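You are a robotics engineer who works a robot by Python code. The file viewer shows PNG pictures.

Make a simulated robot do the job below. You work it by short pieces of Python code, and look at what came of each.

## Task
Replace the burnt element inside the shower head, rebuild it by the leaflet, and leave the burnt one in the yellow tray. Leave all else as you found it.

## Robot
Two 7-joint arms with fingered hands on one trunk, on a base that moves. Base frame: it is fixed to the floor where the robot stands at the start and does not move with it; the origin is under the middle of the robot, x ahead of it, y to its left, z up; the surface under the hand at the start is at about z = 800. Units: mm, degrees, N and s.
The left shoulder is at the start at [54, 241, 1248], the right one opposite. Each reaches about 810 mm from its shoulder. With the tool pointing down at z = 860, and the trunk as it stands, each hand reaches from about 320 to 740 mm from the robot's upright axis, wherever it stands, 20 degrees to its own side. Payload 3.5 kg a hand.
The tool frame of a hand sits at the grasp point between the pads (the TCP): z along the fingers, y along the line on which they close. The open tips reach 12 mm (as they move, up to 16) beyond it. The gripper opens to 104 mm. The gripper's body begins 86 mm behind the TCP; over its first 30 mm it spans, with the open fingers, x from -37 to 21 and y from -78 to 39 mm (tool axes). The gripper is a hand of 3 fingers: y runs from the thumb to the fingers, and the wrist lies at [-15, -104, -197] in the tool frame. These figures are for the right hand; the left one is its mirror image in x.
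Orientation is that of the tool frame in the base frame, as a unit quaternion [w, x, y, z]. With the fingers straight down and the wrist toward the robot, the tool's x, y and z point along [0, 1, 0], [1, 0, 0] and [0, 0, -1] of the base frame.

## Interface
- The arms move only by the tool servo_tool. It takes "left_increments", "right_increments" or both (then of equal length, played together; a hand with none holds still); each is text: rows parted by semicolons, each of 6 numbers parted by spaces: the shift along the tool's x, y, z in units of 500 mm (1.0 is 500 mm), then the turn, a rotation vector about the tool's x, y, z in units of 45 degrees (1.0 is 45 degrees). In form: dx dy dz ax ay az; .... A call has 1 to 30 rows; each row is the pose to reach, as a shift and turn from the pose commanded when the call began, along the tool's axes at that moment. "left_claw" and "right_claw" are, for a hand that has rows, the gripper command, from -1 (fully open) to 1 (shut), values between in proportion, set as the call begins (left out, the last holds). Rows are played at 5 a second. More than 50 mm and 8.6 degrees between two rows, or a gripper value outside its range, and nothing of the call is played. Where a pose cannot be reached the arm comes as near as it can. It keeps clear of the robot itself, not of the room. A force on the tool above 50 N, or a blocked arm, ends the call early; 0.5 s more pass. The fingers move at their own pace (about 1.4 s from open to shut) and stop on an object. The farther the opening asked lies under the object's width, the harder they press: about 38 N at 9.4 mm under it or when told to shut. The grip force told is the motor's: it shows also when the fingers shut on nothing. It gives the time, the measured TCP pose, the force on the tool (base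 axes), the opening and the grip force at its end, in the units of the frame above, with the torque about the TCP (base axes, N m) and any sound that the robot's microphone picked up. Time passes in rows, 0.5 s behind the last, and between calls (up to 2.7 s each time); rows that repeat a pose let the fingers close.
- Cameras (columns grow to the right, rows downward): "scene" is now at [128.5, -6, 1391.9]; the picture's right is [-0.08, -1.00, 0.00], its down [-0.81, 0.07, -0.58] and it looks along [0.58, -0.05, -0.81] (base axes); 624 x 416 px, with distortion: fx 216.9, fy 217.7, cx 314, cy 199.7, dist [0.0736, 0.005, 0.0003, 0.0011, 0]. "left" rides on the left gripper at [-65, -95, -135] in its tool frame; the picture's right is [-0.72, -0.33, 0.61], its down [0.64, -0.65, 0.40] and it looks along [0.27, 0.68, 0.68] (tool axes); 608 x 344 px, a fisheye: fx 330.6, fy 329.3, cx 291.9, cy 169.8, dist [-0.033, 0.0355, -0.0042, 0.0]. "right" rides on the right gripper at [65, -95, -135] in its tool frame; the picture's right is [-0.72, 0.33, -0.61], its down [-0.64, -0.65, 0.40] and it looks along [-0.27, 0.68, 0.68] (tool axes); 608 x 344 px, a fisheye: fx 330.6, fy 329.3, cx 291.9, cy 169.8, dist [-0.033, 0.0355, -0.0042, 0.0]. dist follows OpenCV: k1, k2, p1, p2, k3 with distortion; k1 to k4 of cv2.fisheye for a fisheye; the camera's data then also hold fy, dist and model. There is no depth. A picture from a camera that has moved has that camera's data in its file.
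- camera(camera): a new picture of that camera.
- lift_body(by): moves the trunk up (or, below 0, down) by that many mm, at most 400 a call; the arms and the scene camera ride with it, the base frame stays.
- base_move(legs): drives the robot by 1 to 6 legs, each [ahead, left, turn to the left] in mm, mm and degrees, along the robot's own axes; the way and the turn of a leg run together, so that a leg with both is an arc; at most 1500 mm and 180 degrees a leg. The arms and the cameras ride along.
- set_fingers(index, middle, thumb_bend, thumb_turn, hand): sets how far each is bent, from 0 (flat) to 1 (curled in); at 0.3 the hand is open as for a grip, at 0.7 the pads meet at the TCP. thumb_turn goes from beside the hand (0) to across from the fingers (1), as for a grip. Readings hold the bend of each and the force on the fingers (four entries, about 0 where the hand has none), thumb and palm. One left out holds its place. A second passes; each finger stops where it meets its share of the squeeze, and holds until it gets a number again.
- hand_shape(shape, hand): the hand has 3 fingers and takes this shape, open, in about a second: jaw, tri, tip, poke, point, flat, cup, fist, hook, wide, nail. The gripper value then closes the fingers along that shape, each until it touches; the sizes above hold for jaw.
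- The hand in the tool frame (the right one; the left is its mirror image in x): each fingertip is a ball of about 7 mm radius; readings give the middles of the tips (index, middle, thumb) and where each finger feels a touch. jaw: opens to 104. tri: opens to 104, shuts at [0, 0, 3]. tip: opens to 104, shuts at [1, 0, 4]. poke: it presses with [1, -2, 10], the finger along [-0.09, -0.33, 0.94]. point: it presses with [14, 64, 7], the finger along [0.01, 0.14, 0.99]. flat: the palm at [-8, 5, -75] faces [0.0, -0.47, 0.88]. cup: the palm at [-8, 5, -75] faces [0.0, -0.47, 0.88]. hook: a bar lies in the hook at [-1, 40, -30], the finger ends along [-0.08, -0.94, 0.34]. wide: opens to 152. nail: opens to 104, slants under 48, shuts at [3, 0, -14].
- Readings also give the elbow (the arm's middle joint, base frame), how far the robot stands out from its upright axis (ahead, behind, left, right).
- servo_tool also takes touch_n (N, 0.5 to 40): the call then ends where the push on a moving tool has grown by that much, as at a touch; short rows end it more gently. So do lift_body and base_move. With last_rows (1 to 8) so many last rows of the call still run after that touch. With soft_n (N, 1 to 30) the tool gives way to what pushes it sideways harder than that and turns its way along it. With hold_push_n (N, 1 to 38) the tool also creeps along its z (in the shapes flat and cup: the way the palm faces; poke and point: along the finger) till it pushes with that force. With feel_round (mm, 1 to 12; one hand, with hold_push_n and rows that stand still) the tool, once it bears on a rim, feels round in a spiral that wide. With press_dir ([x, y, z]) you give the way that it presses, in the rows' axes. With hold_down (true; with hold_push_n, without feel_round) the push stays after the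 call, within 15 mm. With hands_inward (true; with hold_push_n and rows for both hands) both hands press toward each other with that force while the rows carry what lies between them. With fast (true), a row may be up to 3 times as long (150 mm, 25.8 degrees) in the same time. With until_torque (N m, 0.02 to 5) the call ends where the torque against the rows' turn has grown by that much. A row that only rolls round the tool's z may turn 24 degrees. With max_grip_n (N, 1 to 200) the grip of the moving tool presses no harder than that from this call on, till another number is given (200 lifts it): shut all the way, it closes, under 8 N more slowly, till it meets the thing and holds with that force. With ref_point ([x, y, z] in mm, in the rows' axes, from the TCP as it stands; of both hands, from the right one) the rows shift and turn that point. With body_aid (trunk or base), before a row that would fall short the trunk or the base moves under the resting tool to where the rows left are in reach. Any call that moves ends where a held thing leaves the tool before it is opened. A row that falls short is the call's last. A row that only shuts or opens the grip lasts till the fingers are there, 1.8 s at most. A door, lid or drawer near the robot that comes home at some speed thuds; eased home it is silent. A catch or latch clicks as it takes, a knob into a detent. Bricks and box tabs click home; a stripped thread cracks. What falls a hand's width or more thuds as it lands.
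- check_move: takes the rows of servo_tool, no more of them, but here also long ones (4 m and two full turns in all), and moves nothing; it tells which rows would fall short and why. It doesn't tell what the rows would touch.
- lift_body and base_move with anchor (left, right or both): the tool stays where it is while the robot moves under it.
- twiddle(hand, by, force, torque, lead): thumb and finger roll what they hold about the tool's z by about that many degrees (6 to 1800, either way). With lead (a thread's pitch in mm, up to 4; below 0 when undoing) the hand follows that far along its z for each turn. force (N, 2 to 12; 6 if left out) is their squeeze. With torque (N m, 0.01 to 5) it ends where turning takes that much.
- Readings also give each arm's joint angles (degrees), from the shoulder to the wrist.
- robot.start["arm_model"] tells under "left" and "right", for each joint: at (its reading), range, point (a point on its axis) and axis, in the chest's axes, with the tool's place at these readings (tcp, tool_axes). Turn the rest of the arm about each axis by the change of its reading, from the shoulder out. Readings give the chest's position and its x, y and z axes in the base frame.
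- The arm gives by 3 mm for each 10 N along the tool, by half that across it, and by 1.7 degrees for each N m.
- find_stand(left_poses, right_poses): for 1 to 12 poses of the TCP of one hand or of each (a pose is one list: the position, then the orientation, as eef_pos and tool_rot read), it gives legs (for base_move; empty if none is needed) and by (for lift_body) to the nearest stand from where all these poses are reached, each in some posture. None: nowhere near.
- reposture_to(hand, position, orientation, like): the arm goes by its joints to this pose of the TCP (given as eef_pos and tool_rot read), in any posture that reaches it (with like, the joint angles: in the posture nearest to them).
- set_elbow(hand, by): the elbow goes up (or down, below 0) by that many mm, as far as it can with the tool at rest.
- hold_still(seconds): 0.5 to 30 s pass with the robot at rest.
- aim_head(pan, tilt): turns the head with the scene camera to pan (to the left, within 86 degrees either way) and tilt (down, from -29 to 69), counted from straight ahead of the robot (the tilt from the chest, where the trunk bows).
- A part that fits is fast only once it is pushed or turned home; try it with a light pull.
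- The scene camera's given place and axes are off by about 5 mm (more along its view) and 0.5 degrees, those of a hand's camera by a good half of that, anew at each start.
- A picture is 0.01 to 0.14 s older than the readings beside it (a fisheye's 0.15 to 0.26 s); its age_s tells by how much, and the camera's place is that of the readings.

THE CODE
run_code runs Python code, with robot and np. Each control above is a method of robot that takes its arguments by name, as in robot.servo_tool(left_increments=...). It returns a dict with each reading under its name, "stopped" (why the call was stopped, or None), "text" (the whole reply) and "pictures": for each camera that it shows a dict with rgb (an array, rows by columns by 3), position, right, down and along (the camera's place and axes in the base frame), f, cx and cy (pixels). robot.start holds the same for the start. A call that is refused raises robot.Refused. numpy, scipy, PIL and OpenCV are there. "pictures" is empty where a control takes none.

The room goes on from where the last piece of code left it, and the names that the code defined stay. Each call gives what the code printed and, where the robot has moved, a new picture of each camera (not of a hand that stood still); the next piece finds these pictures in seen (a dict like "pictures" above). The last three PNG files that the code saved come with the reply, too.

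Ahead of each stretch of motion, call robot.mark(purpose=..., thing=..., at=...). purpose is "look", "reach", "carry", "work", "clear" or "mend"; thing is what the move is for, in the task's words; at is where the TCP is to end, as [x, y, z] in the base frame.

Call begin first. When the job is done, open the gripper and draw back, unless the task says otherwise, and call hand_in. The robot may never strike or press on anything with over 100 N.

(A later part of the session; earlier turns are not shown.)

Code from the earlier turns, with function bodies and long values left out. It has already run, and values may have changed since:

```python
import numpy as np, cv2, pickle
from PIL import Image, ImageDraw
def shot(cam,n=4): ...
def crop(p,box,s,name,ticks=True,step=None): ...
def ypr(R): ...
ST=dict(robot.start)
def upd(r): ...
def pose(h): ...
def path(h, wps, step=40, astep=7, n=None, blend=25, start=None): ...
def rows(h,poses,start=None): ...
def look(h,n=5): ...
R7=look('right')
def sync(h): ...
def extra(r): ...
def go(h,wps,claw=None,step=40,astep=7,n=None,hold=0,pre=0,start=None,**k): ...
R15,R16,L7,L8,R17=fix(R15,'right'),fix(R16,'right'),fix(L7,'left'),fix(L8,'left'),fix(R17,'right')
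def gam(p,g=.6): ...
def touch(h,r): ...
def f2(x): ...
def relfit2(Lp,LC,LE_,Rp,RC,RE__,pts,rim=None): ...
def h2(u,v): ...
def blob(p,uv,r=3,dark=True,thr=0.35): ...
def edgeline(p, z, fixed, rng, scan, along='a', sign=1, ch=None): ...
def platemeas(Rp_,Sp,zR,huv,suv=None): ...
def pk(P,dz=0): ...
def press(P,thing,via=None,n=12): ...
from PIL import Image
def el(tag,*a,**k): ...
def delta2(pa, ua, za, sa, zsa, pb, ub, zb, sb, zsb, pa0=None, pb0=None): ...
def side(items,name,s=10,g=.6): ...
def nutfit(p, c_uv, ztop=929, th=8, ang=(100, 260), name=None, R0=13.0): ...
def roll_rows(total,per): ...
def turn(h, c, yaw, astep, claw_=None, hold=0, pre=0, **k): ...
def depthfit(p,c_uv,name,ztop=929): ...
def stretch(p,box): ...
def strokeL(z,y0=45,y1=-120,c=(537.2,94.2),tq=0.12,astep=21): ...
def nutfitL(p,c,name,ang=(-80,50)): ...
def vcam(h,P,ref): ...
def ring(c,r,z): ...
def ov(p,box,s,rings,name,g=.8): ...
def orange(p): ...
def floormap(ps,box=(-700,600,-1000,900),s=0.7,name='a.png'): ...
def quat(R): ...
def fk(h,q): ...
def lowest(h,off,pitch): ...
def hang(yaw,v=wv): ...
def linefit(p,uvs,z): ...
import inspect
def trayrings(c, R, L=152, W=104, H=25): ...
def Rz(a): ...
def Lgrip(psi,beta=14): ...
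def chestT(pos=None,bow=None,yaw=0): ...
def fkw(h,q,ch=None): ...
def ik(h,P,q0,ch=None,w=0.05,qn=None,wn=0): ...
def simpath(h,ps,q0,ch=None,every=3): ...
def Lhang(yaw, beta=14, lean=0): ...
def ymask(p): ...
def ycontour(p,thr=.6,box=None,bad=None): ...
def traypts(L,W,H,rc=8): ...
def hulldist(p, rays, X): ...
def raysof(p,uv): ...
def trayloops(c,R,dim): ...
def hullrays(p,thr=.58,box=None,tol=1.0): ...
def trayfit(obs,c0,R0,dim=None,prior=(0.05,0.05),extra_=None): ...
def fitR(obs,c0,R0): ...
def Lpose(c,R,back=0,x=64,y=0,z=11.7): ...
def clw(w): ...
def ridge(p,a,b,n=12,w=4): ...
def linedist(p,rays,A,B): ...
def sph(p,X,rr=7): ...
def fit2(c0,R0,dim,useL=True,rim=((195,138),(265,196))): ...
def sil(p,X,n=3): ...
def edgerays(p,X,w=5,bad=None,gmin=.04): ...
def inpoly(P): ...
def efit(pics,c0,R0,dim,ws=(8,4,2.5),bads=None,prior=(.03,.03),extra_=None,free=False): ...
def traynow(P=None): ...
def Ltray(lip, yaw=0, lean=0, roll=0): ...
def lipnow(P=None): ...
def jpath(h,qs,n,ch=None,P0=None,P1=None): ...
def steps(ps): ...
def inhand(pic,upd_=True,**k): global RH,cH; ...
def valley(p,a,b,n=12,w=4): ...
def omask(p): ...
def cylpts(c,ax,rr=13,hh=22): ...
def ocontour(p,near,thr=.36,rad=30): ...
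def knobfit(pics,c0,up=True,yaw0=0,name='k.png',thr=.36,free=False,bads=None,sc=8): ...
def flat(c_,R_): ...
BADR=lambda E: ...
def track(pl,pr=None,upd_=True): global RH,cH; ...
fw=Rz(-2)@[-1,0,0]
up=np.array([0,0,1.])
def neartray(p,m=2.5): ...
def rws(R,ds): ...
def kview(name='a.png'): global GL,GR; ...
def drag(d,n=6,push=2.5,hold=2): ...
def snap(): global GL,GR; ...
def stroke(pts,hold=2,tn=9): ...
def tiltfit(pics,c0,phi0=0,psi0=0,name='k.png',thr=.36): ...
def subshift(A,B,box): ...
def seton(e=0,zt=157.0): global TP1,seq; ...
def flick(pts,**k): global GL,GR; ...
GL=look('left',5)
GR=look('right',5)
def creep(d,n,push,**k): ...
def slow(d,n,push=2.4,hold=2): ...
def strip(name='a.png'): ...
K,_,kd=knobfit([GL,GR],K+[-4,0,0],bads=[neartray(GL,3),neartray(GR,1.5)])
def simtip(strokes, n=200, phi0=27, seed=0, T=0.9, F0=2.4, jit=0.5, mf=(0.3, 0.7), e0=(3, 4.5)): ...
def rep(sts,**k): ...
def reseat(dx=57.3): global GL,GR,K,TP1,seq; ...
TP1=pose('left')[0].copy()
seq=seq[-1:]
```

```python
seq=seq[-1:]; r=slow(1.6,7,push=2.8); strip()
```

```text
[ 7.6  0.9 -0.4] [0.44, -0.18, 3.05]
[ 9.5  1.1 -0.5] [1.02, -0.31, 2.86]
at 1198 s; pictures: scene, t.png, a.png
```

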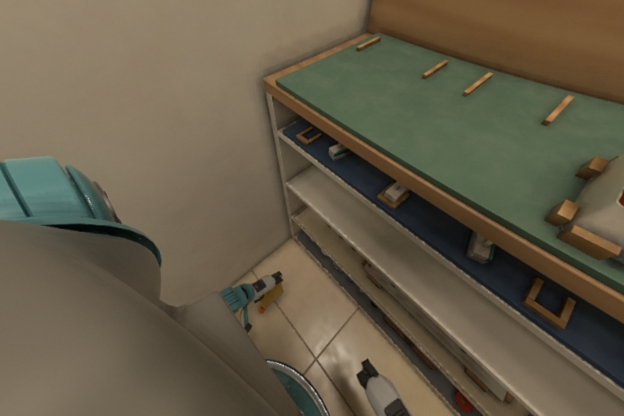

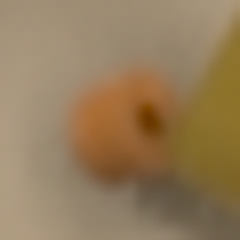

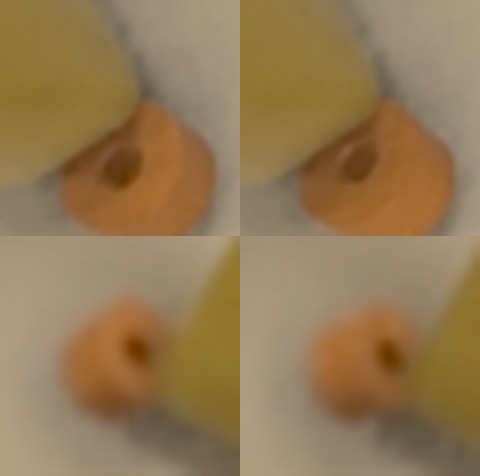

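```python
flick([(16,-12)]); crop(gam(GL,.6),(380,260,500,344),8,'b.png')
```

```text
left p [237.2 475.7 144.9] ypr [-1.56  1.95  5.62] F [-0.1, -0.6, -0.3] T [0.01, 0.03, -0.02] w 93.6 g 22.3 | t 1198.6
[(array([455., 342.]), 53)] [(array([129., 108.]), 134)] [array([149.62, 480.63,  10.  ])]
at 1199 s; pictures: scene, left, a.png, b.png
```

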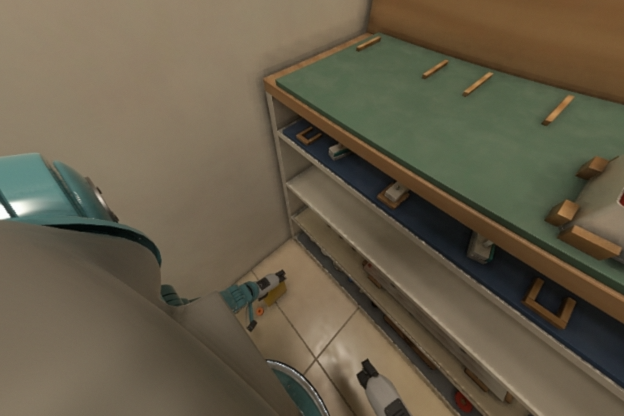

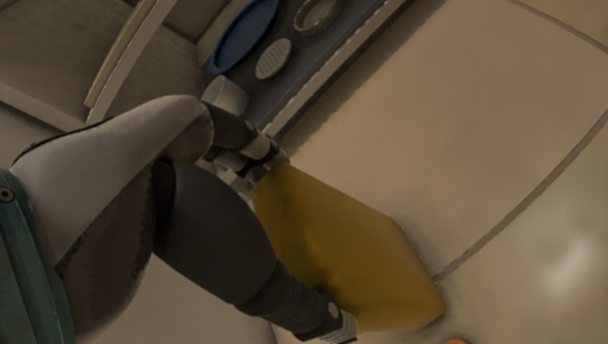

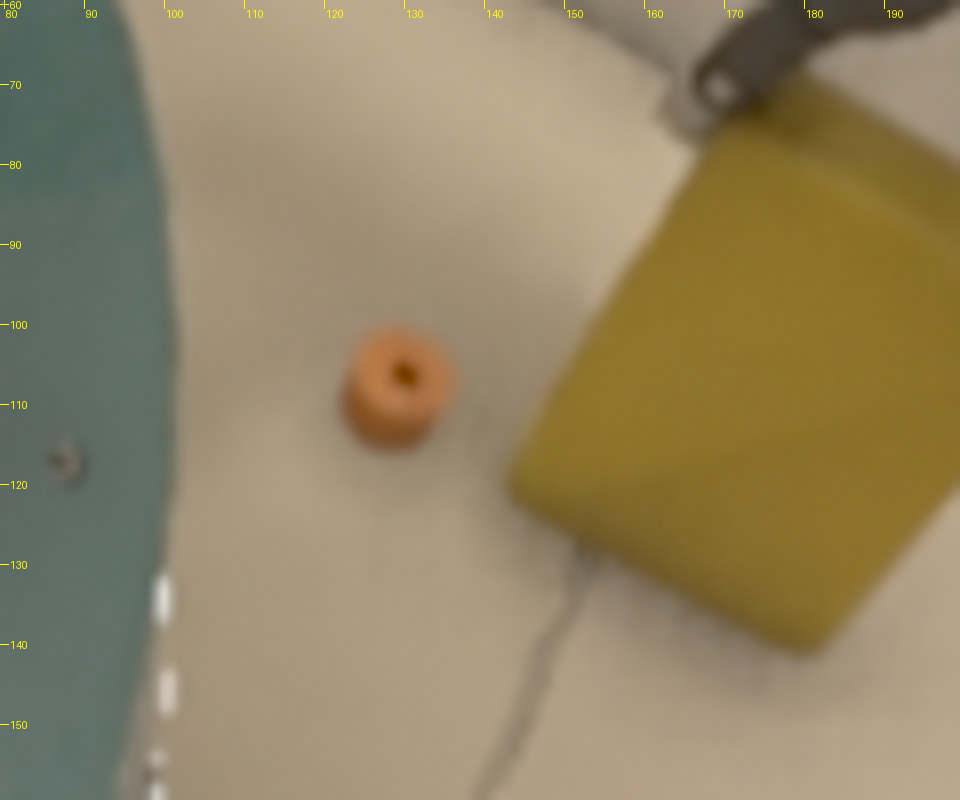

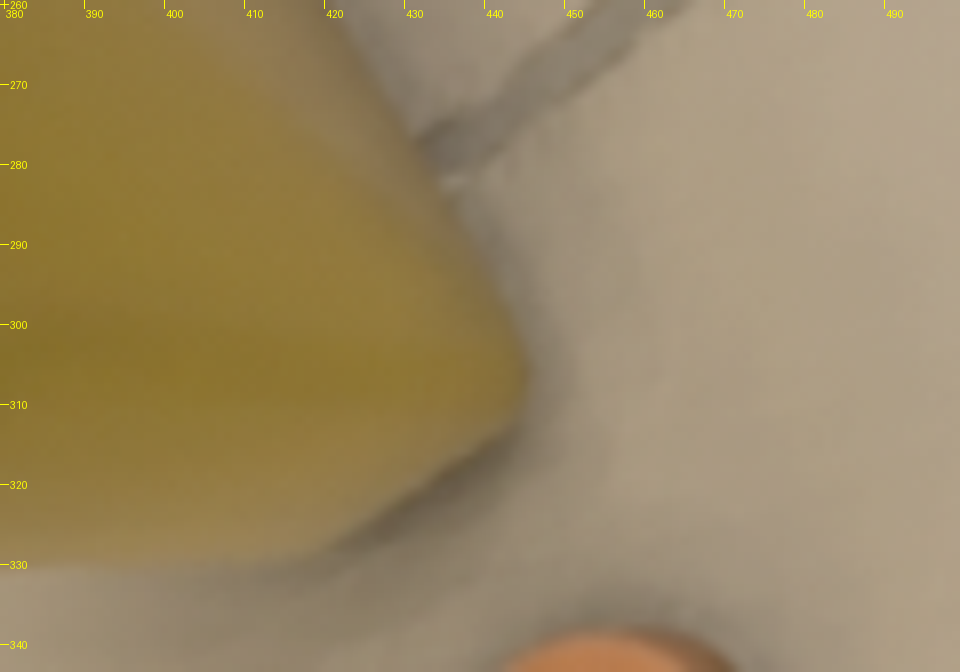

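```python
src=inspect.getsource(simtip).replace('def simtip(strokes,','def simtip(strokes,mp=(.3,.55),rc=0,damp=0,').replace('mup=U(.3,.55)','mup=U(*mp)')
src=src.replace("rx=px-x; rz=pz-z; a=rx*c-rz*s;","rx=px+rc*(s0-s)-x; rz=pz+rc*(c0-c)-z; a=rx*c-rz*s;").replace("    Fz=np.full(S*n,F0);","    s0,c0=s.copy(),c.copy(); Fz=np.full(S*n,F0);").replace("om=om+M/I*dt","om=om+(M/I-damp*om)*dt")
exec(src)
sts=[[(16,-12)],[(4,-.8)],[(30,-12)],[(45,-12)],[(1.1,0),(1.1,-1),(1.1,-2),(1.1,-3)]]
for k in (dict(mp=(.26,.3),mf=(.28,.35)),dict(mp=(.26,.3),mf=(.45,.6)),dict(mp=(.26,.3),mf=(.28,.35),rc=8),dict(mp=(.3,.4),mf=(.45,.6),rc=8),dict(mp=(.26,.3),mf=(.45,.6),damp=30)):
    rep(sts,phi0=29,F0=2.8,e0=(3.5,4.2),**k)
    rep([[(45,-2),(60,-2)]],phi0=3.5,F0=4.5,e0=(3.5,4.2),**k)
```

```text
{'phi0': 29, 'F0': 2.8, 'e0': (3.5, 4.2), 'mp': (0.26, 0.3), 'mf': (0.28, 0.35)}
   [(16, -12)] side 0.88 flat 0.00 over 0.12 fmax [4.2 4.7] x -7.0
   [(4, -0.8)] side 0.01 flat 0.99 over 0.00 fmax [2.8 2.9] x -16.4
   [(30, -12)] side 1.00 flat 0.00 over 0.00 fmax [3.1 3.3] x 3.9
   [(45, -12)] side 0.94 flat 0.06 over 0.00 fmax [2.8 2.8] x 10.7
   [(1.1, 0), (1.1, -1), (1.1, -2), (1.1, -3)] side 0.12 flat 0.69 over 0.00 fmax [2.8 4.6] x -15.2
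{'phi0': 3.5, 'F0': 4.5, 'e0': (3.5, 4.2), 'mp': (0.26, 0.3), 'mf': (0.28, 0.35)}
   [(45, -2), (60, -2)] side 0.63 flat 0.00 over 0.37 fmax [6.3 6.9] x 8.1
{'phi0': 29, 'F0': 2.8, 'e0': (3.5, 4.2), 'mp': (0.26, 0.3), 'mf': (0.45, 0.6)}
   [(16, -12)] side 1.00 flat 0.00 over 0.00 fmax [4.5 5.1] x -1.8
   [(4, -0.8)] side 0.00 flat 0.92 over 0.00 fmax [2.8 2.9] x -14.9
   [(30, -12)] side 0.84 flat 0.16 over 0.00 fmax [3.  3.3] x 8.9
   [(45, -12)] side 0.95 flat 0.05 over 0.00 fmax [2.8 2.8] x 10.3
   [(1.1, 0), (1.1, -1), (1.1, -2), (1.1, -3)] side 0.27 flat 0.49 over 0.00 fmax [3.8 5.6] x -11.9
{'phi0': 3.5, 'F0': 4.5, 'e0': (3.5, 4.2), 'mp': (0.26, 0.3), 'mf': (0.45, 0.6)}
   [(45, -2), (60, -2)] side 1.00 flat 0.00 over 0.00 fmax [6.3 6.9] x 9.2
{'phi0': 29, 'F0': 2.8, 'e0': (3.5, 4.2), 'mp': (0.26, 0.3), 'mf': (0.28, 0.35), 'rc': 8}
   [(16, -12)] side 0.83 flat 0.17 over 0.00 fmax [4.8 5.5] x -9.5
   [(4, -0.8)] side 0.00 flat 1.00 over 0.00 fmax [2.8 3. ] x -14.2
   [(30, -12)] side 0.20 flat 0.80 over 0.00 fmax [3.2 3.5] x -17.5
   [(45, -12)] side 0.13 flat 0.87 over 0.00 fmax [2.8 2.8] x -15.4
   [(1.1, 0), (1.1, -1), (1.1, -2), (1.1, -3)] side 0.09 flat 0.59 over 0.00 fmax [3.8 8. ] x -14.6
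{'phi0': 3.5, 'F0': 4.5, 'e0': (3.5, 4.2), 'mp': (0.26, 0.3), 'mf': (0.28, 0.35), 'rc': 8}
   [(45, -2), (60, -2)] side 0.96 flat 0.04 over 0.00 fmax [5.8 6.4] x 11.3
{'phi0': 29, 'F0': 2.8, 'e0': (3.5, 4.2), 'mp': (0.3, 0.4), 'mf': (0.45, 0.6), 'rc': 8}
   [(16, -12)] side 0.98 flat 0.02 over 0.00 fmax [5.6 6.7] x -1.8
   [(4, -0.8)] side 0.00 flat 0.68 over 0.00 fmax [2.8 2.9] x -14.7
   [(30, -12)] side 0.70 flat 0.30 over 0.00 fmax [3.3 3.6] x 9.6
   [(45, -12)] side 0.87 flat 0.13 over 0.00 fmax [2.8 2.8] x 9.9
   [(1.1, 0), (1.1, -1), (1.1, -2), (1.1, -3)] side 0.14 flat 0.08 over 0.00 fmax [7.2 8.6] x -8.1
{'phi0': 3.5, 'F0': 4.5, 'e0': (3.5, 4.2), 'mp': (0.3, 0.4), 'mf': (0.45, 0.6), 'rc': 8}
   [(45, -2), (60, -2)] side 1.00 flat 0.00 over 0.00 fmax [6.2 6.9] x 10.2
{'phi0': 29, 'F0': 2.8, 'e0': (3.5, 4.2), 'mp': (0.26, 0.3), 'mf': (0.45, 0.6), 'damp': 30}
   [(16, -12)] side 1.00 flat 0.00 over 0.00 fmax [4.5 5.2] x 3.2
   [(4, -0.8)] side 0.00 flat 0.92 over 0.00 fmax [2.8 2.9] x -14.5
   [(30, -12)] side 0.78 flat 0.22 over 0.00 fmax [3.  3.3] x 9.0
   [(45, -12)] side 0.84 flat 0.16 over 0.00 fmax [2.8 2.8] x 9.8
   [(1.1, 0), (1.1, -1), (1.1, -2), (1.1, -3)] side 0.16 flat 0.58 over 0.00 fmax [3.8 5.6] x -16.9
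{'phi0': 3.5, 'F0': 4.5, 'e0': (3.5, 4.2), 'mp': (0.26, 0.3), 'mf': (0.45, 0.6), 'damp': 30}
   [(45, -2), (60, -2)] side 1.00 flat 0.00 over 0.00 fmax [6.3 6.9] x 10.0
at 1199 s; pictures: none, as the robot has not moved
```

```python
src2=src.replace('def simtip(strokes,','def simtip(strokes,tfr=(.04,.08),kc=12.,zc=1.4,mm=(6,11),').replace('tf=U(.04,.08)','tf=U(*tfr)').replace('kc=12.; cc=1.4*','cc=zc*').replace('m=U(6,11)','m=U(*mm)')
exec(src2)
def rep(sts,**k):
    ph,fm,xx,muf=simtip(sts,n=60,**k); print({a:b for a,b in k.items()})
    for s_,a,f,x in zip(sts,ph,fm,xx): print('  ',s_ if len(s_)<3 else (len(s_),np.round(s_[-1],1)),'side %.2f'%np.mean((a>58)&(a<125)),'flat %.2f'%np.mean(a<10),'over %.2f'%np.mean(a>=125),'fmax',np.round(np.percentile(f,[50,90]),1),'x',np.round(np.median(x),1))
base=dict(mp=(.26,.3),mf=(.4,.55),e0=(3,4.2))
for k in (dict(tfr=(.12,.16),T=1.3),dict(tfr=(.12,.16),T=1.3,kc=3.5),dict(tfr=(.08,.12),T=1.3,kc=3.5,zc=.5),dict(tfr=(.08,.12),T=1.3,kc=3.5,mm=(2.5,4))):
    rep([[(16,-12)]],phi0=29,F0=2.8,**base,**k); rep([[(45,-2),(60,-2)]],phi0=3.5,F0=4.5,**base,**k)
lin=lambda a,b,n:[(a*i/n,b*i/n) for i in range(1,n+1)]
rep([lin(0,-7,10),lin(3,-7,10),lin(6,-7,10),lin(9,-7,10)],phi0=36,F0=.7,jit=0,T=2.4,kc=3.5,**base)
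```

```text
{'phi0': 29, 'F0': 2.8, 'mp': (0.26, 0.3), 'mf': (0.4, 0.55), 'e0': (3, 4.2), 'tfr': (0.12, 0.16), 'T': 1.3}
   [(16, -12)] side 0.87 flat 0.13 over 0.00 fmax [3.8 4.6] x 1.4
{'phi0': 3.5, 'F0': 4.5, 'mp': (0.26, 0.3), 'mf': (0.4, 0.55), 'e0': (3, 4.2), 'tfr': (0.12, 0.16), 'T': 1.3}
   [(45, -2), (60, -2)] side 0.98 flat 0.02 over 0.00 fmax [6.3 7.1] x 5.4
{'phi0': 29, 'F0': 2.8, 'mp': (0.26, 0.3), 'mf': (0.4, 0.55), 'e0': (3, 4.2), 'tfr': (0.12, 0.16), 'T': 1.3, 'kc': 3.5}
   [(16, -12)] side 0.88 flat 0.00 over 0.12 fmax [3.2 3.5] x -8.3
{'phi0': 3.5, 'F0': 4.5, 'mp': (0.26, 0.3), 'mf': (0.4, 0.55), 'e0': (3, 4.2), 'tfr': (0.12, 0.16), 'T': 1.3, 'kc': 3.5}
   [(45, -2), (60, -2)] side 0.42 flat 0.00 over 0.58 fmax [5.5 5.8] x -0.6
{'phi0': 29, 'F0': 2.8, 'mp': (0.26, 0.3), 'mf': (0.4, 0.55), 'e0': (3, 4.2), 'tfr': (0.08, 0.12), 'T': 1.3, 'kc': 3.5, 'zc': 0.5}
   [(16, -12)] side 0.53 flat 0.00 over 0.47 fmax [3.2 3.5] x -9.2
{'phi0': 3.5, 'F0': 4.5, 'mp': (0.26, 0.3), 'mf': (0.4, 0.55), 'e0': (3, 4.2), 'tfr': (0.08, 0.12), 'T': 1.3, 'kc': 3.5, 'zc': 0.5}
   [(45, -2), (60, -2)] side 0.38 flat 0.02 over 0.60 fmax [5.4 5.8] x -3.2
{'phi0': 29, 'F0': 2.8, 'mp': (0.26, 0.3), 'mf': (0.4, 0.55), 'e0': (3, 4.2), 'tfr': (0.08, 0.12), 'T': 1.3, 'kc': 3.5, 'mm': (2.5, 4)}
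   [(16, -12)] side 0.00 flat 0.00 over 1.00 fmax [3.3 3.6] x -16.2
{'phi0': 3.5, 'F0': 4.5, 'mp': (0.26, 0.3), 'mf': (0.4, 0.55), 'e0': (3, 4.2), 'tfr': (0.08, 0.12), 'T': 1.3, 'kc': 3.5, 'mm': (2.5, 4)}
   [(45, -2), (60, -2)] side 0.07 flat 0.00 over 0.93 fmax [5.4 5.8] x -13.8
{'phi0': 36, 'F0': 0.7, 'jit': 0, 'T': 2.4, 'kc': 3.5, 'mp': (0.26, 0.3), 'mf': (0.4, 0.55), 'e0': (3, 4.2)}
   (10, array([ 0., -7.])) side 0.35 flat 0.65 over 0.00 fmax [2.1 2.5] x -18.0
   (10, array([ 3., -7.])) side 0.32 flat 0.68 over 0.00 fmax [1.5 1.8] x -17.2
   (10, array([ 6., -7.])) side 0.50 flat 0.50 over 0.00 fmax [1.1 1.3] x -4.3
   (10, array([ 9., -7.])) side 0.50 flat 0.50 over 0.00 fmax [0.9 1. ] x -3.9
at 1199 s; pictures: none, as the robot has not moved
```

```python
pics={k:v for k,v in globals().items() if isinstance(v,dict) and 'rgb' in v and 'position' in v}
out=[]
for k,v in pics.items():
    try: o=[(u,a) for u,a in orange(v) if 400<a<5000]
    except Exception: continue
    for u,a in o:
        if v['position'][2]>900 and v['model']=='fisheye': out.append((k,u,a))
print(len(pics),[(k,u.tolist(),a) for k,u,a in out][:60])
tiles=[]
for k,u,a in out[:24]:
    im=Image.fromarray(gam(pics[k],.7)['rgb']).crop((u[0]-40,u[1]-40,u[0]+40,u[1]+40)).resize((200,200),Image.BICUBIC); ImageDraw.Draw(im).text((3,3),k,fill='yellow'); tiles.append(np.array(im))
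while len(tiles)%6: tiles.append(np.zeros((200,200,3),np.uint8))
Image.fromarray(np.vstack([np.hstack(tiles[i:i+6]) for i in range(0,len(tiles),6)])).save('a.png')
```

```text
309 [('L0', [477.0, 12.0], 683), ('R7', [285.0, 233.0], 1598), ('R8', [289.0, 233.0], 1479), ('R15', [343.0, 317.0], 907), ('R16', [358.0, 313.0], 957), ('R17', [195.0, 301.0], 743), ('RP1', [99.0, 94.0], 1066), ('LP1', [544.0, 135.0], 1394), ('RP2', [98.0, 95.0], 1071), ('LP2', [544.0, 144.0], 1556), ('LP3', [402.0, 243.0], 3276), ('RP3', [98.0, 94.0], 1114), ('LQ0', [386.0, 233.0], 4410), ('RQ0', [98.0, 94.0], 1124), ('LQ1', [388.0, 232.0], 4378), ('RQ1', [97.0, 92.0], 1089), ('LQ2', [390.0, 233.0], 4374), ('RQ2', [101.0, 84.0], 1198), ('LQ3', [390.0, 234.0], 4345), ('RQ3', [100.0, 84.0], 1177), ('LQ4', [397.0, 308.0], 3760), ('RE0', [34.0, 63.0], 1972), ('RE0', [132.0, 248.0], 484), ('RE0', [273.0, 330.0], 938), ('LM0', [398.0, 314.0], 3563), ('RM0', [73.0, 38.0], 1152), ('RM0', [161.0, 153.0], 518), ('LM1', [441.0, 306.0], 2353), ('RM1', [73.0, 38.0], 1240), ('RM1', [160.0, 153.0], 514), ('LM2', [419.0, 20.0], 792), ('LM2', [204.0, 86.0], 2630), ('LM2', [347.0, 168.0], 1124), ('RM2', [74.0, 39.0], 1268), ('RM2', [161.0, 153.0], 498), ('LM3', [195.0, 79.0], 2850), ('LM3', [331.0, 154.0], 1454), ('RM3', [73.0, 39.0], 1245), ('RM3', [161.0, 153.0], 503), ('LM4', [142.0, 82.0], 1096), ('LM4', [319.0, 150.0], 1479), ('LM5', [141.0, 81.0], 1186), ('LM5', [316.0, 147.0], 1627), ('RM5', [73.0, 38.0], 1225), ('RM5', [161.0, 153.0], 470), ('LM6', [143.0, 80.0], 1230), ('LM6', [318.0, 144.0], 1681), ('RM6', [73.0, 39.0], 1226), ('RM6', [160.0, 153.0], 505), ('LM7', [142.0, 81.0], 1199), ('LM7', [318.0, 145.0], 1555), ('RM7', [73.0, 39.0], 1218), ('RM7', [161.0, 154.0], 515), ('LM8', [138.0, 79.0], 1445),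 ('LM8', [316.0, 143.0], 1548), ('RM8', [73.0, 39.0], 1230), ('RM8', [160.0, 153.0], 498), ('Lx', [136.0, 79.0], 1455), ('Lx', [319.0, 150.0], 1604), ('LM9', [140.0, 79.0], 1436)]
at 1199 s; pictures: a.png
```

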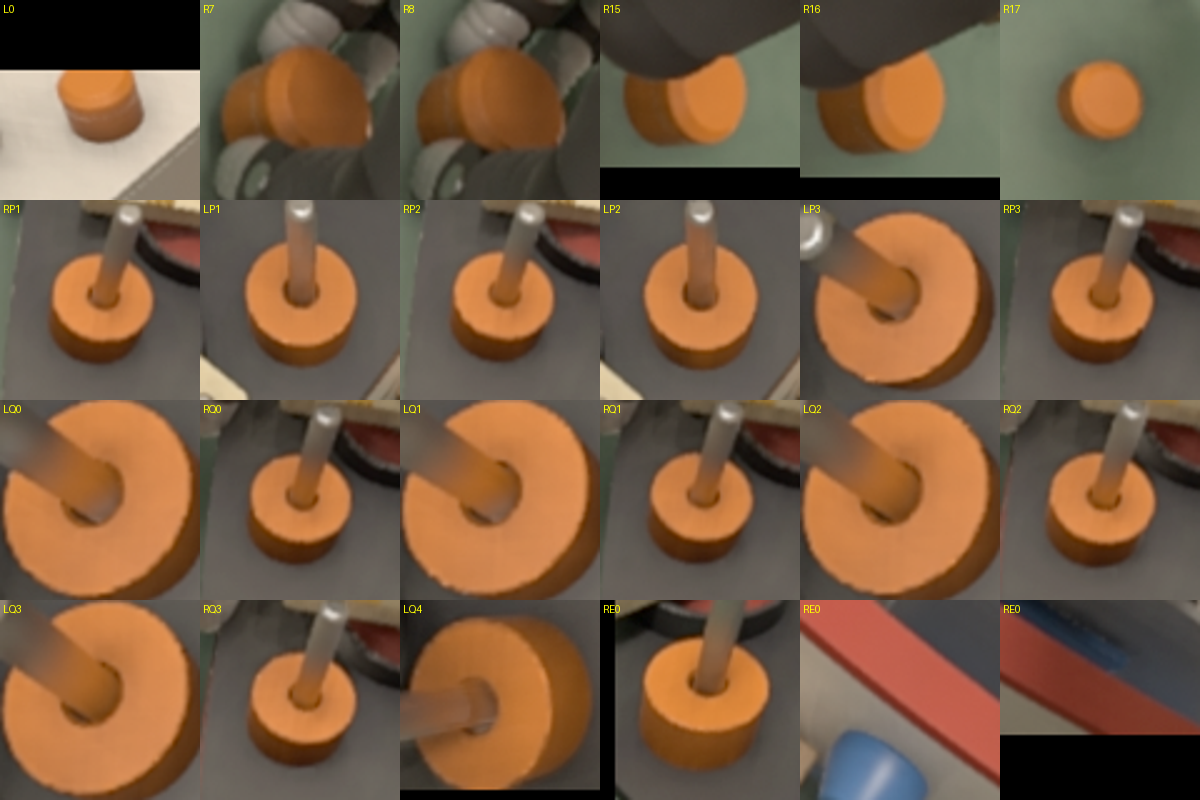

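```python
src3=src2.replace('def simtip(strokes,','def simtip(strokes,ch=2.3,')
src3=src3.replace("c,s=np.cos(ph),np.sin(ph); x=-Rr*c+Hh/2*s; z=Rr*s+Hh/2*c;","c,s=np.cos(ph),np.sin(ph); x=-(Rr-ch)*c+Hh/2*s; z=(Rr-ch)*s+Hh/2*c;")
src3=src3.replace("((Rr,-Hh/2),(-Rr,-Hh/2),(Rr,Hh/2))","((Rr-ch,-Hh/2),(-Rr+ch,-Hh/2),(Rr,Hh/2),(Rr,-Hh/2+ch))")
exec(src3)
for k in (dict(tfr=(.08,.14),T=1.3,kc=12),dict(tfr=(.08,.14),T=1.3,kc=3.5),dict(tfr=(.08,.14),T=1.3,kc=3.5,zc=2.2)):
    rep([[(16,-12)],[(10,-12)],[(24,-12)],[(4,-.8)]],phi0=29,F0=2.8,**base,**k); rep([[(45,-2),(60,-2)]],phi0=3.5,F0=4.5,**base,**k)
side([(R7,(285,233),30),(R17,(195,301),20)],'b.png',s=10,g=.7)
```

```text
{'phi0': 29, 'F0': 2.8, 'mp': (0.26, 0.3), 'mf': (0.4, 0.55), 'e0': (3, 4.2), 'tfr': (0.08, 0.14), 'T': 1.3, 'kc': 12}
   [(16, -12)] side 0.15 flat 0.85 over 0.00 fmax [4.  4.8] x -15.1
   [(10, -12)] side 0.28 flat 0.72 over 0.00 fmax [5.1 6.8] x -16.8
   [(24, -12)] side 0.05 flat 0.95 over 0.00 fmax [3.2 3.7] x -14.6
   [(4, -0.8)] side 0.00 flat 0.80 over 0.00 fmax [2.8 2.9] x -13.4
{'phi0': 3.5, 'F0': 4.5, 'mp': (0.26, 0.3), 'mf': (0.4, 0.55), 'e0': (3, 4.2), 'tfr': (0.08, 0.14), 'T': 1.3, 'kc': 12}
   [(45, -2), (60, -2)] side 0.83 flat 0.17 over 0.00 fmax [6.3 7.1] x 6.8
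{'phi0': 29, 'F0': 2.8, 'mp': (0.26, 0.3), 'mf': (0.4, 0.55), 'e0': (3, 4.2), 'tfr': (0.08, 0.14), 'T': 1.3, 'kc': 3.5}
   [(16, -12)] side 0.32 flat 0.68 over 0.00 fmax [3.7 4. ] x -17.1
   [(10, -12)] side 0.70 flat 0.30 over 0.00 fmax [4.4 5.1] x -8.0
   [(24, -12)] side 0.03 flat 0.97 over 0.00 fmax [3.2 3.4] x -16.5
   [(4, -0.8)] side 0.00 flat 0.97 over 0.00 fmax [2.8 2.9] x -15.4
{'phi0': 3.5, 'F0': 4.5, 'mp': (0.26, 0.3), 'mf': (0.4, 0.55), 'e0': (3, 4.2), 'tfr': (0.08, 0.14), 'T': 1.3, 'kc': 3.5}
   [(45, -2), (60, -2)] side 0.50 flat 0.00 over 0.50 fmax [5.7 6.2] x 2.5
{'phi0': 29, 'F0': 2.8, 'mp': (0.26, 0.3), 'mf': (0.4, 0.55), 'e0': (3, 4.2), 'tfr': (0.08, 0.14), 'T': 1.3, 'kc': 3.5, 'zc': 2.2}
   [(16, -12)] side 0.02 flat 0.98 over 0.00 fmax [3.7 4. ] x -17.3
   [(10, -12)] side 0.50 flat 0.50 over 0.00 fmax [4.4 5.2] x -13.5
   [(24, -12)] side 0.00 flat 1.00 over 0.00 fmax [3.2 3.4] x -15.8
   [(4, -0.8)] side 0.00 flat 0.92 over 0.00 fmax [2.8 2.9] x -15.0
{'phi0': 3.5, 'F0': 4.5, 'mp': (0.26, 0.3), 'mf': (0.4, 0.55), 'e0': (3, 4.2), 'tfr': (0.08, 0.14), 'T': 1.3, 'kc': 3.5, 'zc': 2.2}
   [(45, -2), (60, -2)] side 0.80 flat 0.00 over 0.20 fmax [5.7 6.2] x 1.9
at 1199 s; pictures: a1.png, b.png
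```

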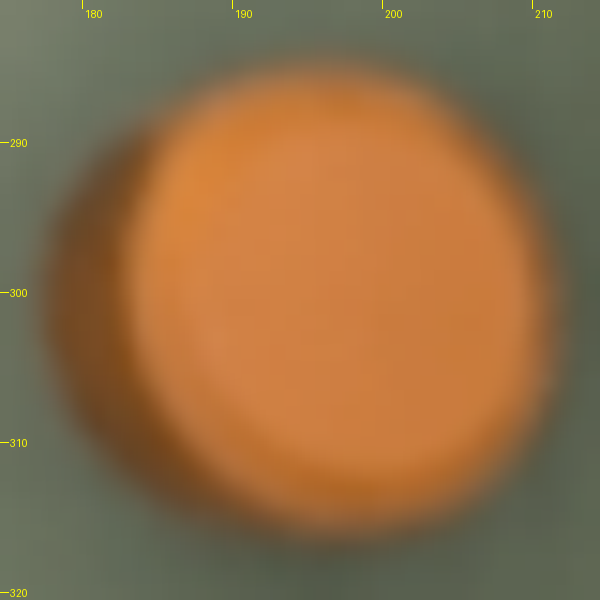

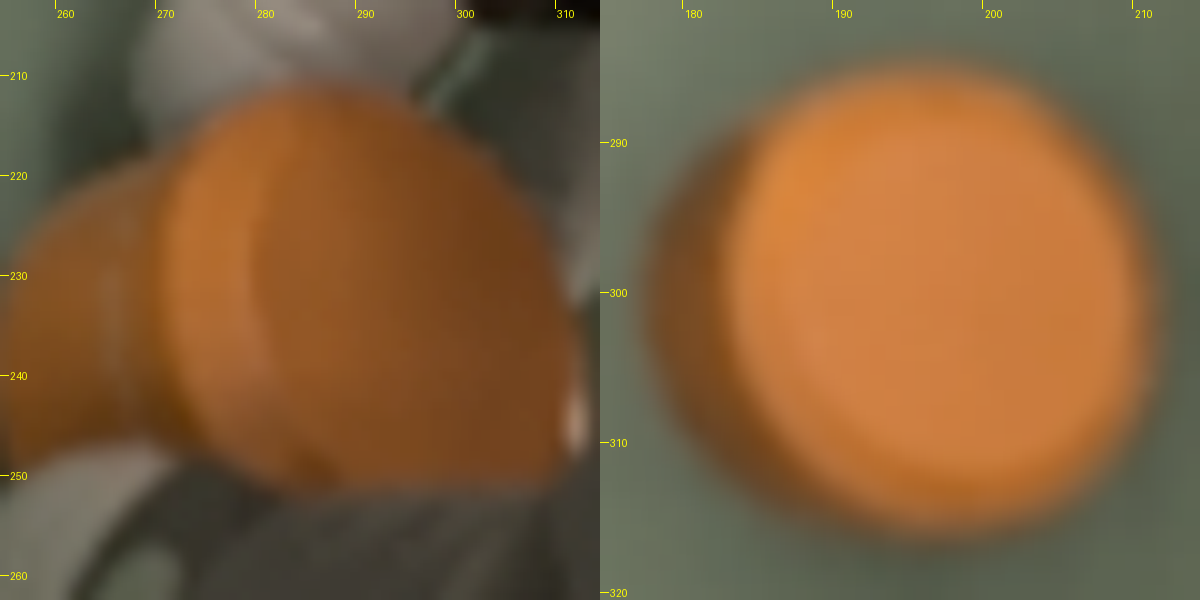

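```python
K=np.array([150,480,8.]); K,_,kd=knobfit([GR],K); K=K+[0.8,-2.5,0]
robot.mark(purpose='mend',thing='orange knob on the floor (tray lip set behind it)',at=[K[0]+27,435,150])
r=go('left',[Ltray((240,488,30),-2,2),Ltray((238,462,38),-2,3)],step=15)
r=upd(robot.base_move(legs=[[-58,5,0]])); extra(r); sync('left'); sync('right'); print(ST['robot x, y, heading'],lipnow())
GL=look('left',3); GR=look('right',3); print(orange(GL),orange(GR))
r=robot.check_move(left_increments=rows('left',path('left',[Ltray((K[0]+27,K[1]-22,25),-2,3),Ltray((K[0]+27,K[1]-20,7),-2,3),Ltray((K[0]+28,K[1]+30,7),-2,3)],15,5))); print(r['text'][:300])
```

```text
knob [150.2 481.7  -0.   -0.   -0.   -0.4   0.    0. ] r,h 13.6 16.5 med 0.1
left p [236.9 436.8 175. ] ypr [-0.78  1.73  8.45] F [0.6, -0.3, 0.0] T [-0.02, -0.02, 0.05] w 93.6 g 22.5 | t 1200.1
[-141.3, 158.9, 0.7] (array([177.89, 465.52,  37.73]), array([-1.55,  2.75,  0.12]))
[] []
every row is in reach
left fingertips at the last pose, as now bent (base frame): [[235.0, 478.0, 145.0], [236.0, 495.0, 144.0], [125.0, 489.0, 141.0]]
at 1201 s; pictures: scene, right, left, k.png
```

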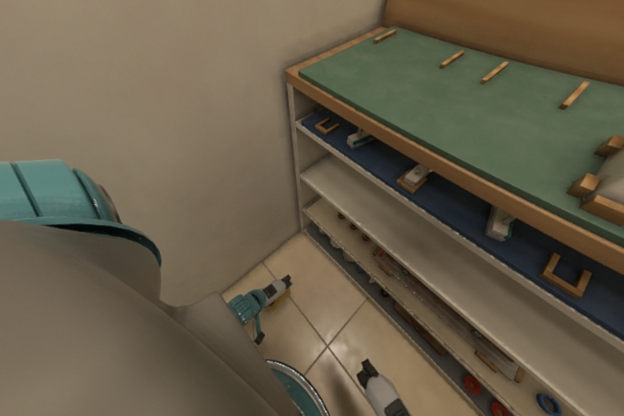

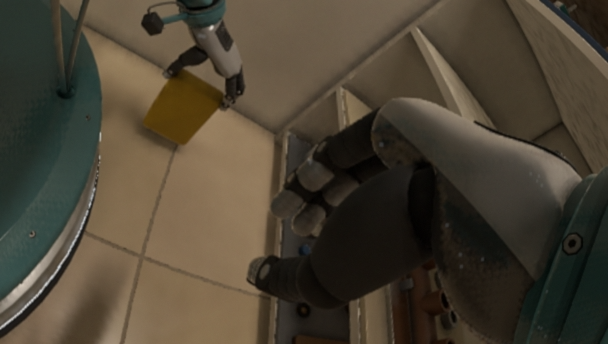

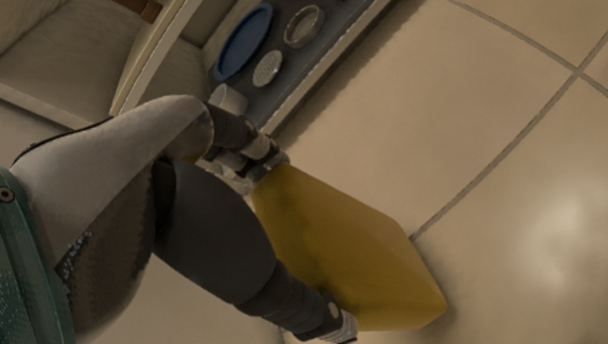

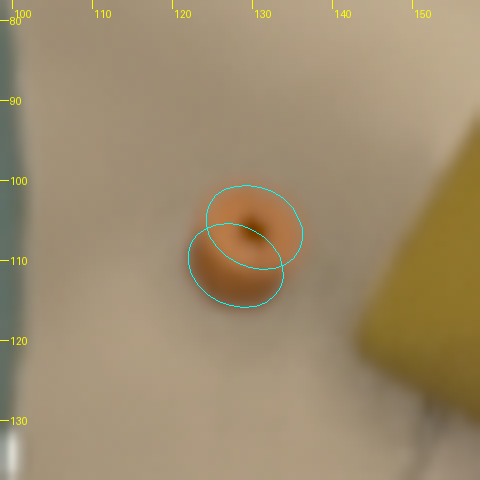

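```python
import inspect
GL=look('left');GR=look('right');GS=shot('scene',3)
Image.fromarray(GL['rgb'].astype('uint8')).resize((1216,688)).save('a.png')
Image.fromarray(GR['rgb'].astype('uint8')).resize((1216,688)).save('b.png')
Image.fromarray(GS['rgb'].astype('uint8')).resize((1248,832)).save('c.png')
print(ST['text'])
print(lipnow())
```

```text
clock: 1201.2
left_eef_pos: [177.3, 441.7, 176.5]
left_tool_rot: [-0.04, 0.709, 0.701, 0.063]
left_contact_force: [-1.2, 0.1, 0.1]
left_ft_torque: [-0.02, 0.03, 0.01]
left_gripper_width: 93.6
left_grip_force: 21.9
left_shape: wide
left_bend: [0.34, 0.32, 0.35, 0.99]
left_finger forces: [8.5, 9.8, 0.1, 0.1, 18.6, 0.1]
left_fingertips: [[-6.1, 56.4, 1.3], [11.2, 57.2, 4.9], [1.7, -54.6, 2.0]]
left_touch: [[-7.2, 54.1, -7.4], [11.3, 51.8, 4.7], [1.4, -47.6, -12.9]]
left_joint angles: [1.4, -1.1, 7.9, 60.9, -8.5, 5.3, -1.8]
left_elbow: [-63.6, 401.2, 615.6]
right_eef_pos: [188.9, 94.9, 411.3]
right_tool_rot: [0.007, 0.169, 0.985, 0.045]
right_contact_force: [-0.1, 0.0, -0.6]
right_ft_torque: [-0.01, -0.01, 0.03]
right_gripper_width: 24.5
right_grip_force: 0.1
right_shape: jaw
right_bend: [0.61, 0.6, 0.61, 1.0]
right_finger forces: [0.1, 0.1, 0.1, 0.0, 0.1, 0.0]
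right_fingertips: [[6.8, 19.2, 4.5], [-10.5, 19.3, 4.4], [0.5, -20.7, 2.4]]
right_joint angles: [34.5, 47.6, -73.1, 123.6, 14.4, -37.2, 7.0]
right_elbow: [85.4, -283.1, 676.1]
trunk travel left (down, up): [-2.0, 752.0]
robot x, y, heading: [-141.3, 158.9, 0.7]
stands out: [393.0, 240.0, 312.0, 513.0]
chest position: [29.2, 163.0, 907.9]
chest axes: [[0.8822, 0.0048, -0.4709], [-0.0055, 1.0, 0.0], [0.4709, 0.0026, 0.8822]]
head pan, tilt: [44.9, 54.9]
(array([177.89, 465.52,  37.73]), array([-1.55,  2.75,  0.12]))
at 1201 s; pictures: a.png, b.png, c.png
```

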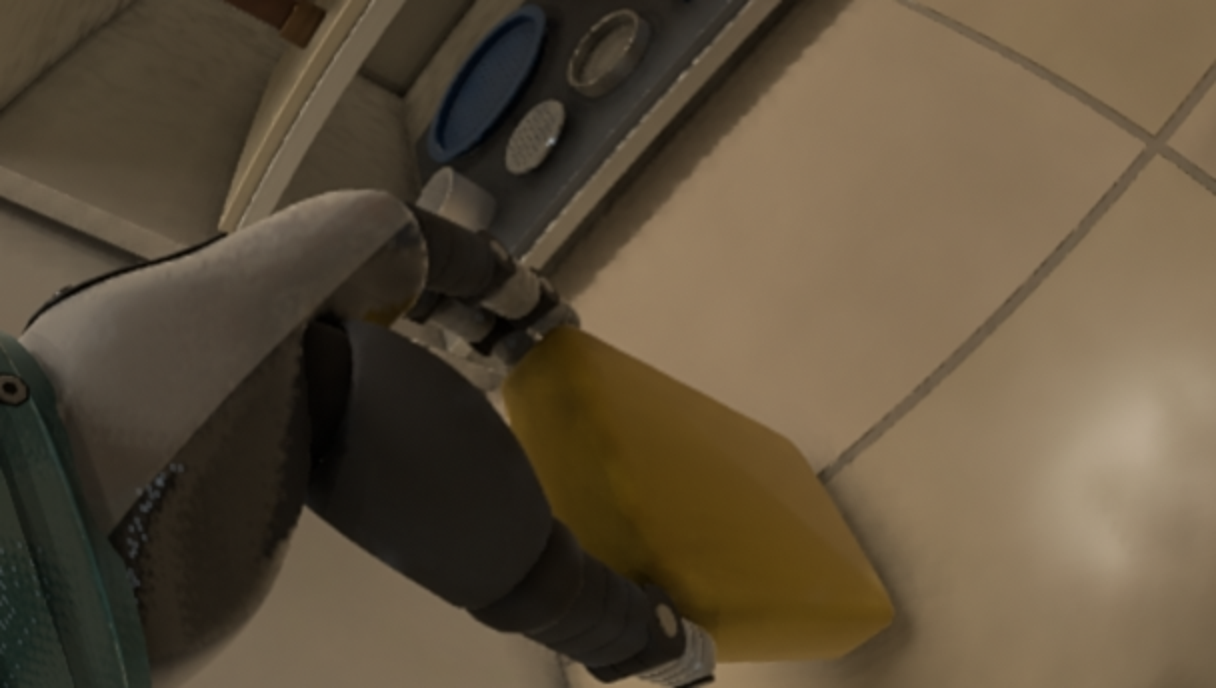

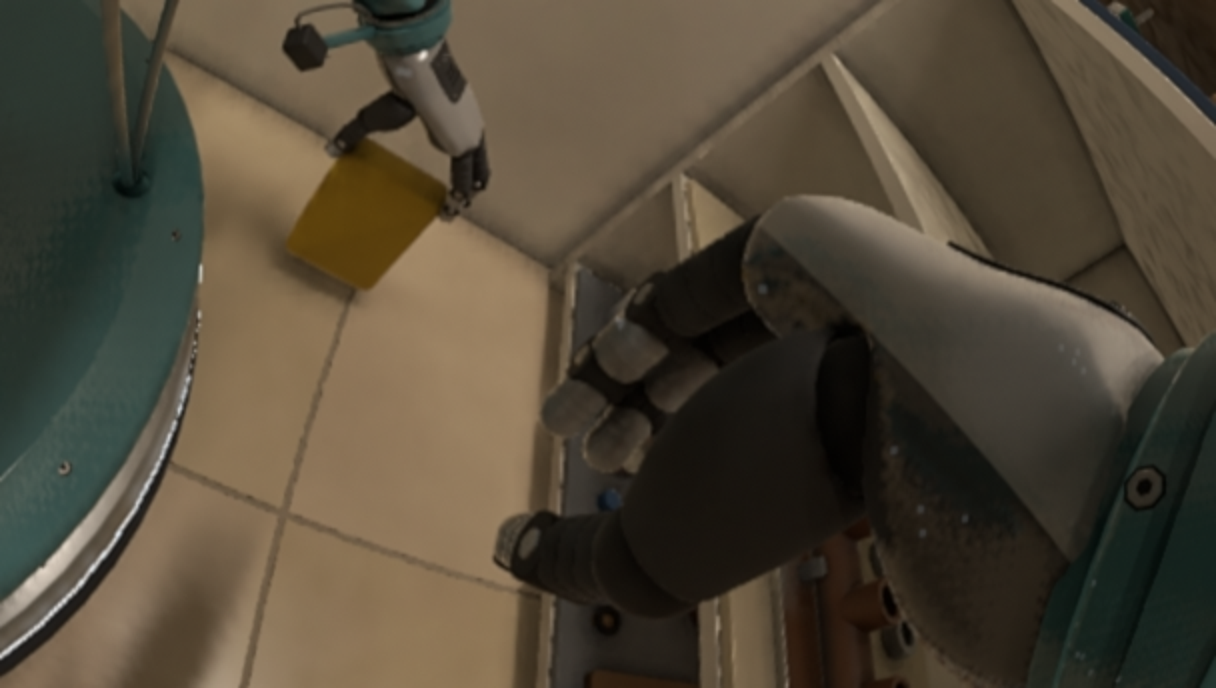

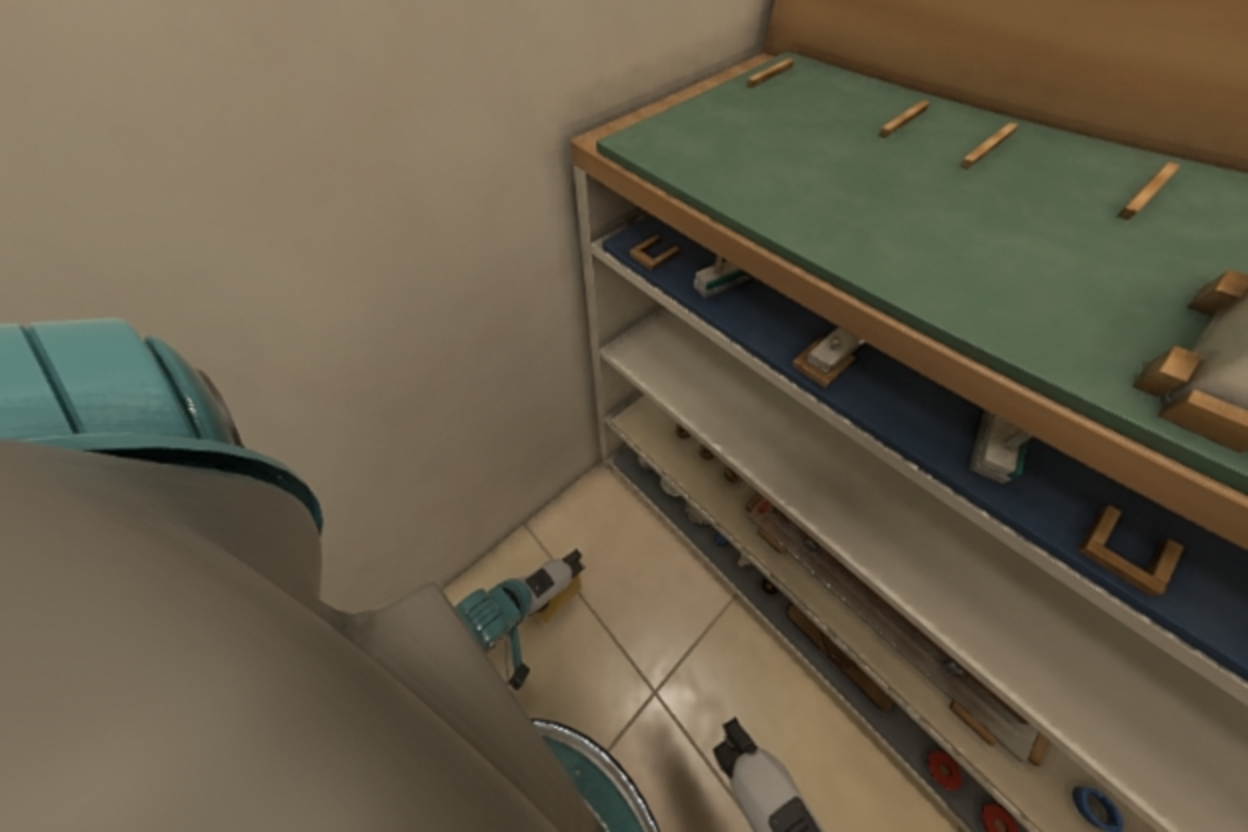

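```python
W=[Ltray((K[0]+27,K[1]-22,25),-2,3),Ltray((K[0]+27,K[1]-20,7),-2,3),Ltray((K[0]+28,K[1]+30,7),-2,3)]
robot.mark(purpose='mend',thing='orange knob: push it to the wall with the tray',at=list(np.round(W[-1][0],1)))
r=go('left',W,step=8,hold=2)
print(lipnow()); touch('left',r)
GL=look('left');GR=look('right')
Image.fromarray(GL['rgb'].astype('uint8')).resize((1216,688)).save('a.png')
Image.fromarray(GR['rgb'].astype('uint8')).resize((1216,688)).save('b.png')
```

```text
left p [179.3 485.5 146.5] ypr [-1.27  1.78  8.38] F [0.0, 0.3, 0.0] T [0.01, 0.02, -0.02] w 93.5 g 21.6 | t 1204.4
(array([180.01, 509.33,   7.73]), array([-2.04,  2.75,  0.15]))
    ['left_touch: [[-6.7, 52.6, -7.7], [11.1, 52.0, 5.1], [1.0, -46.6, -13.5]]']
at 1207 s; pictures: scene, left, a.png, b.png
```

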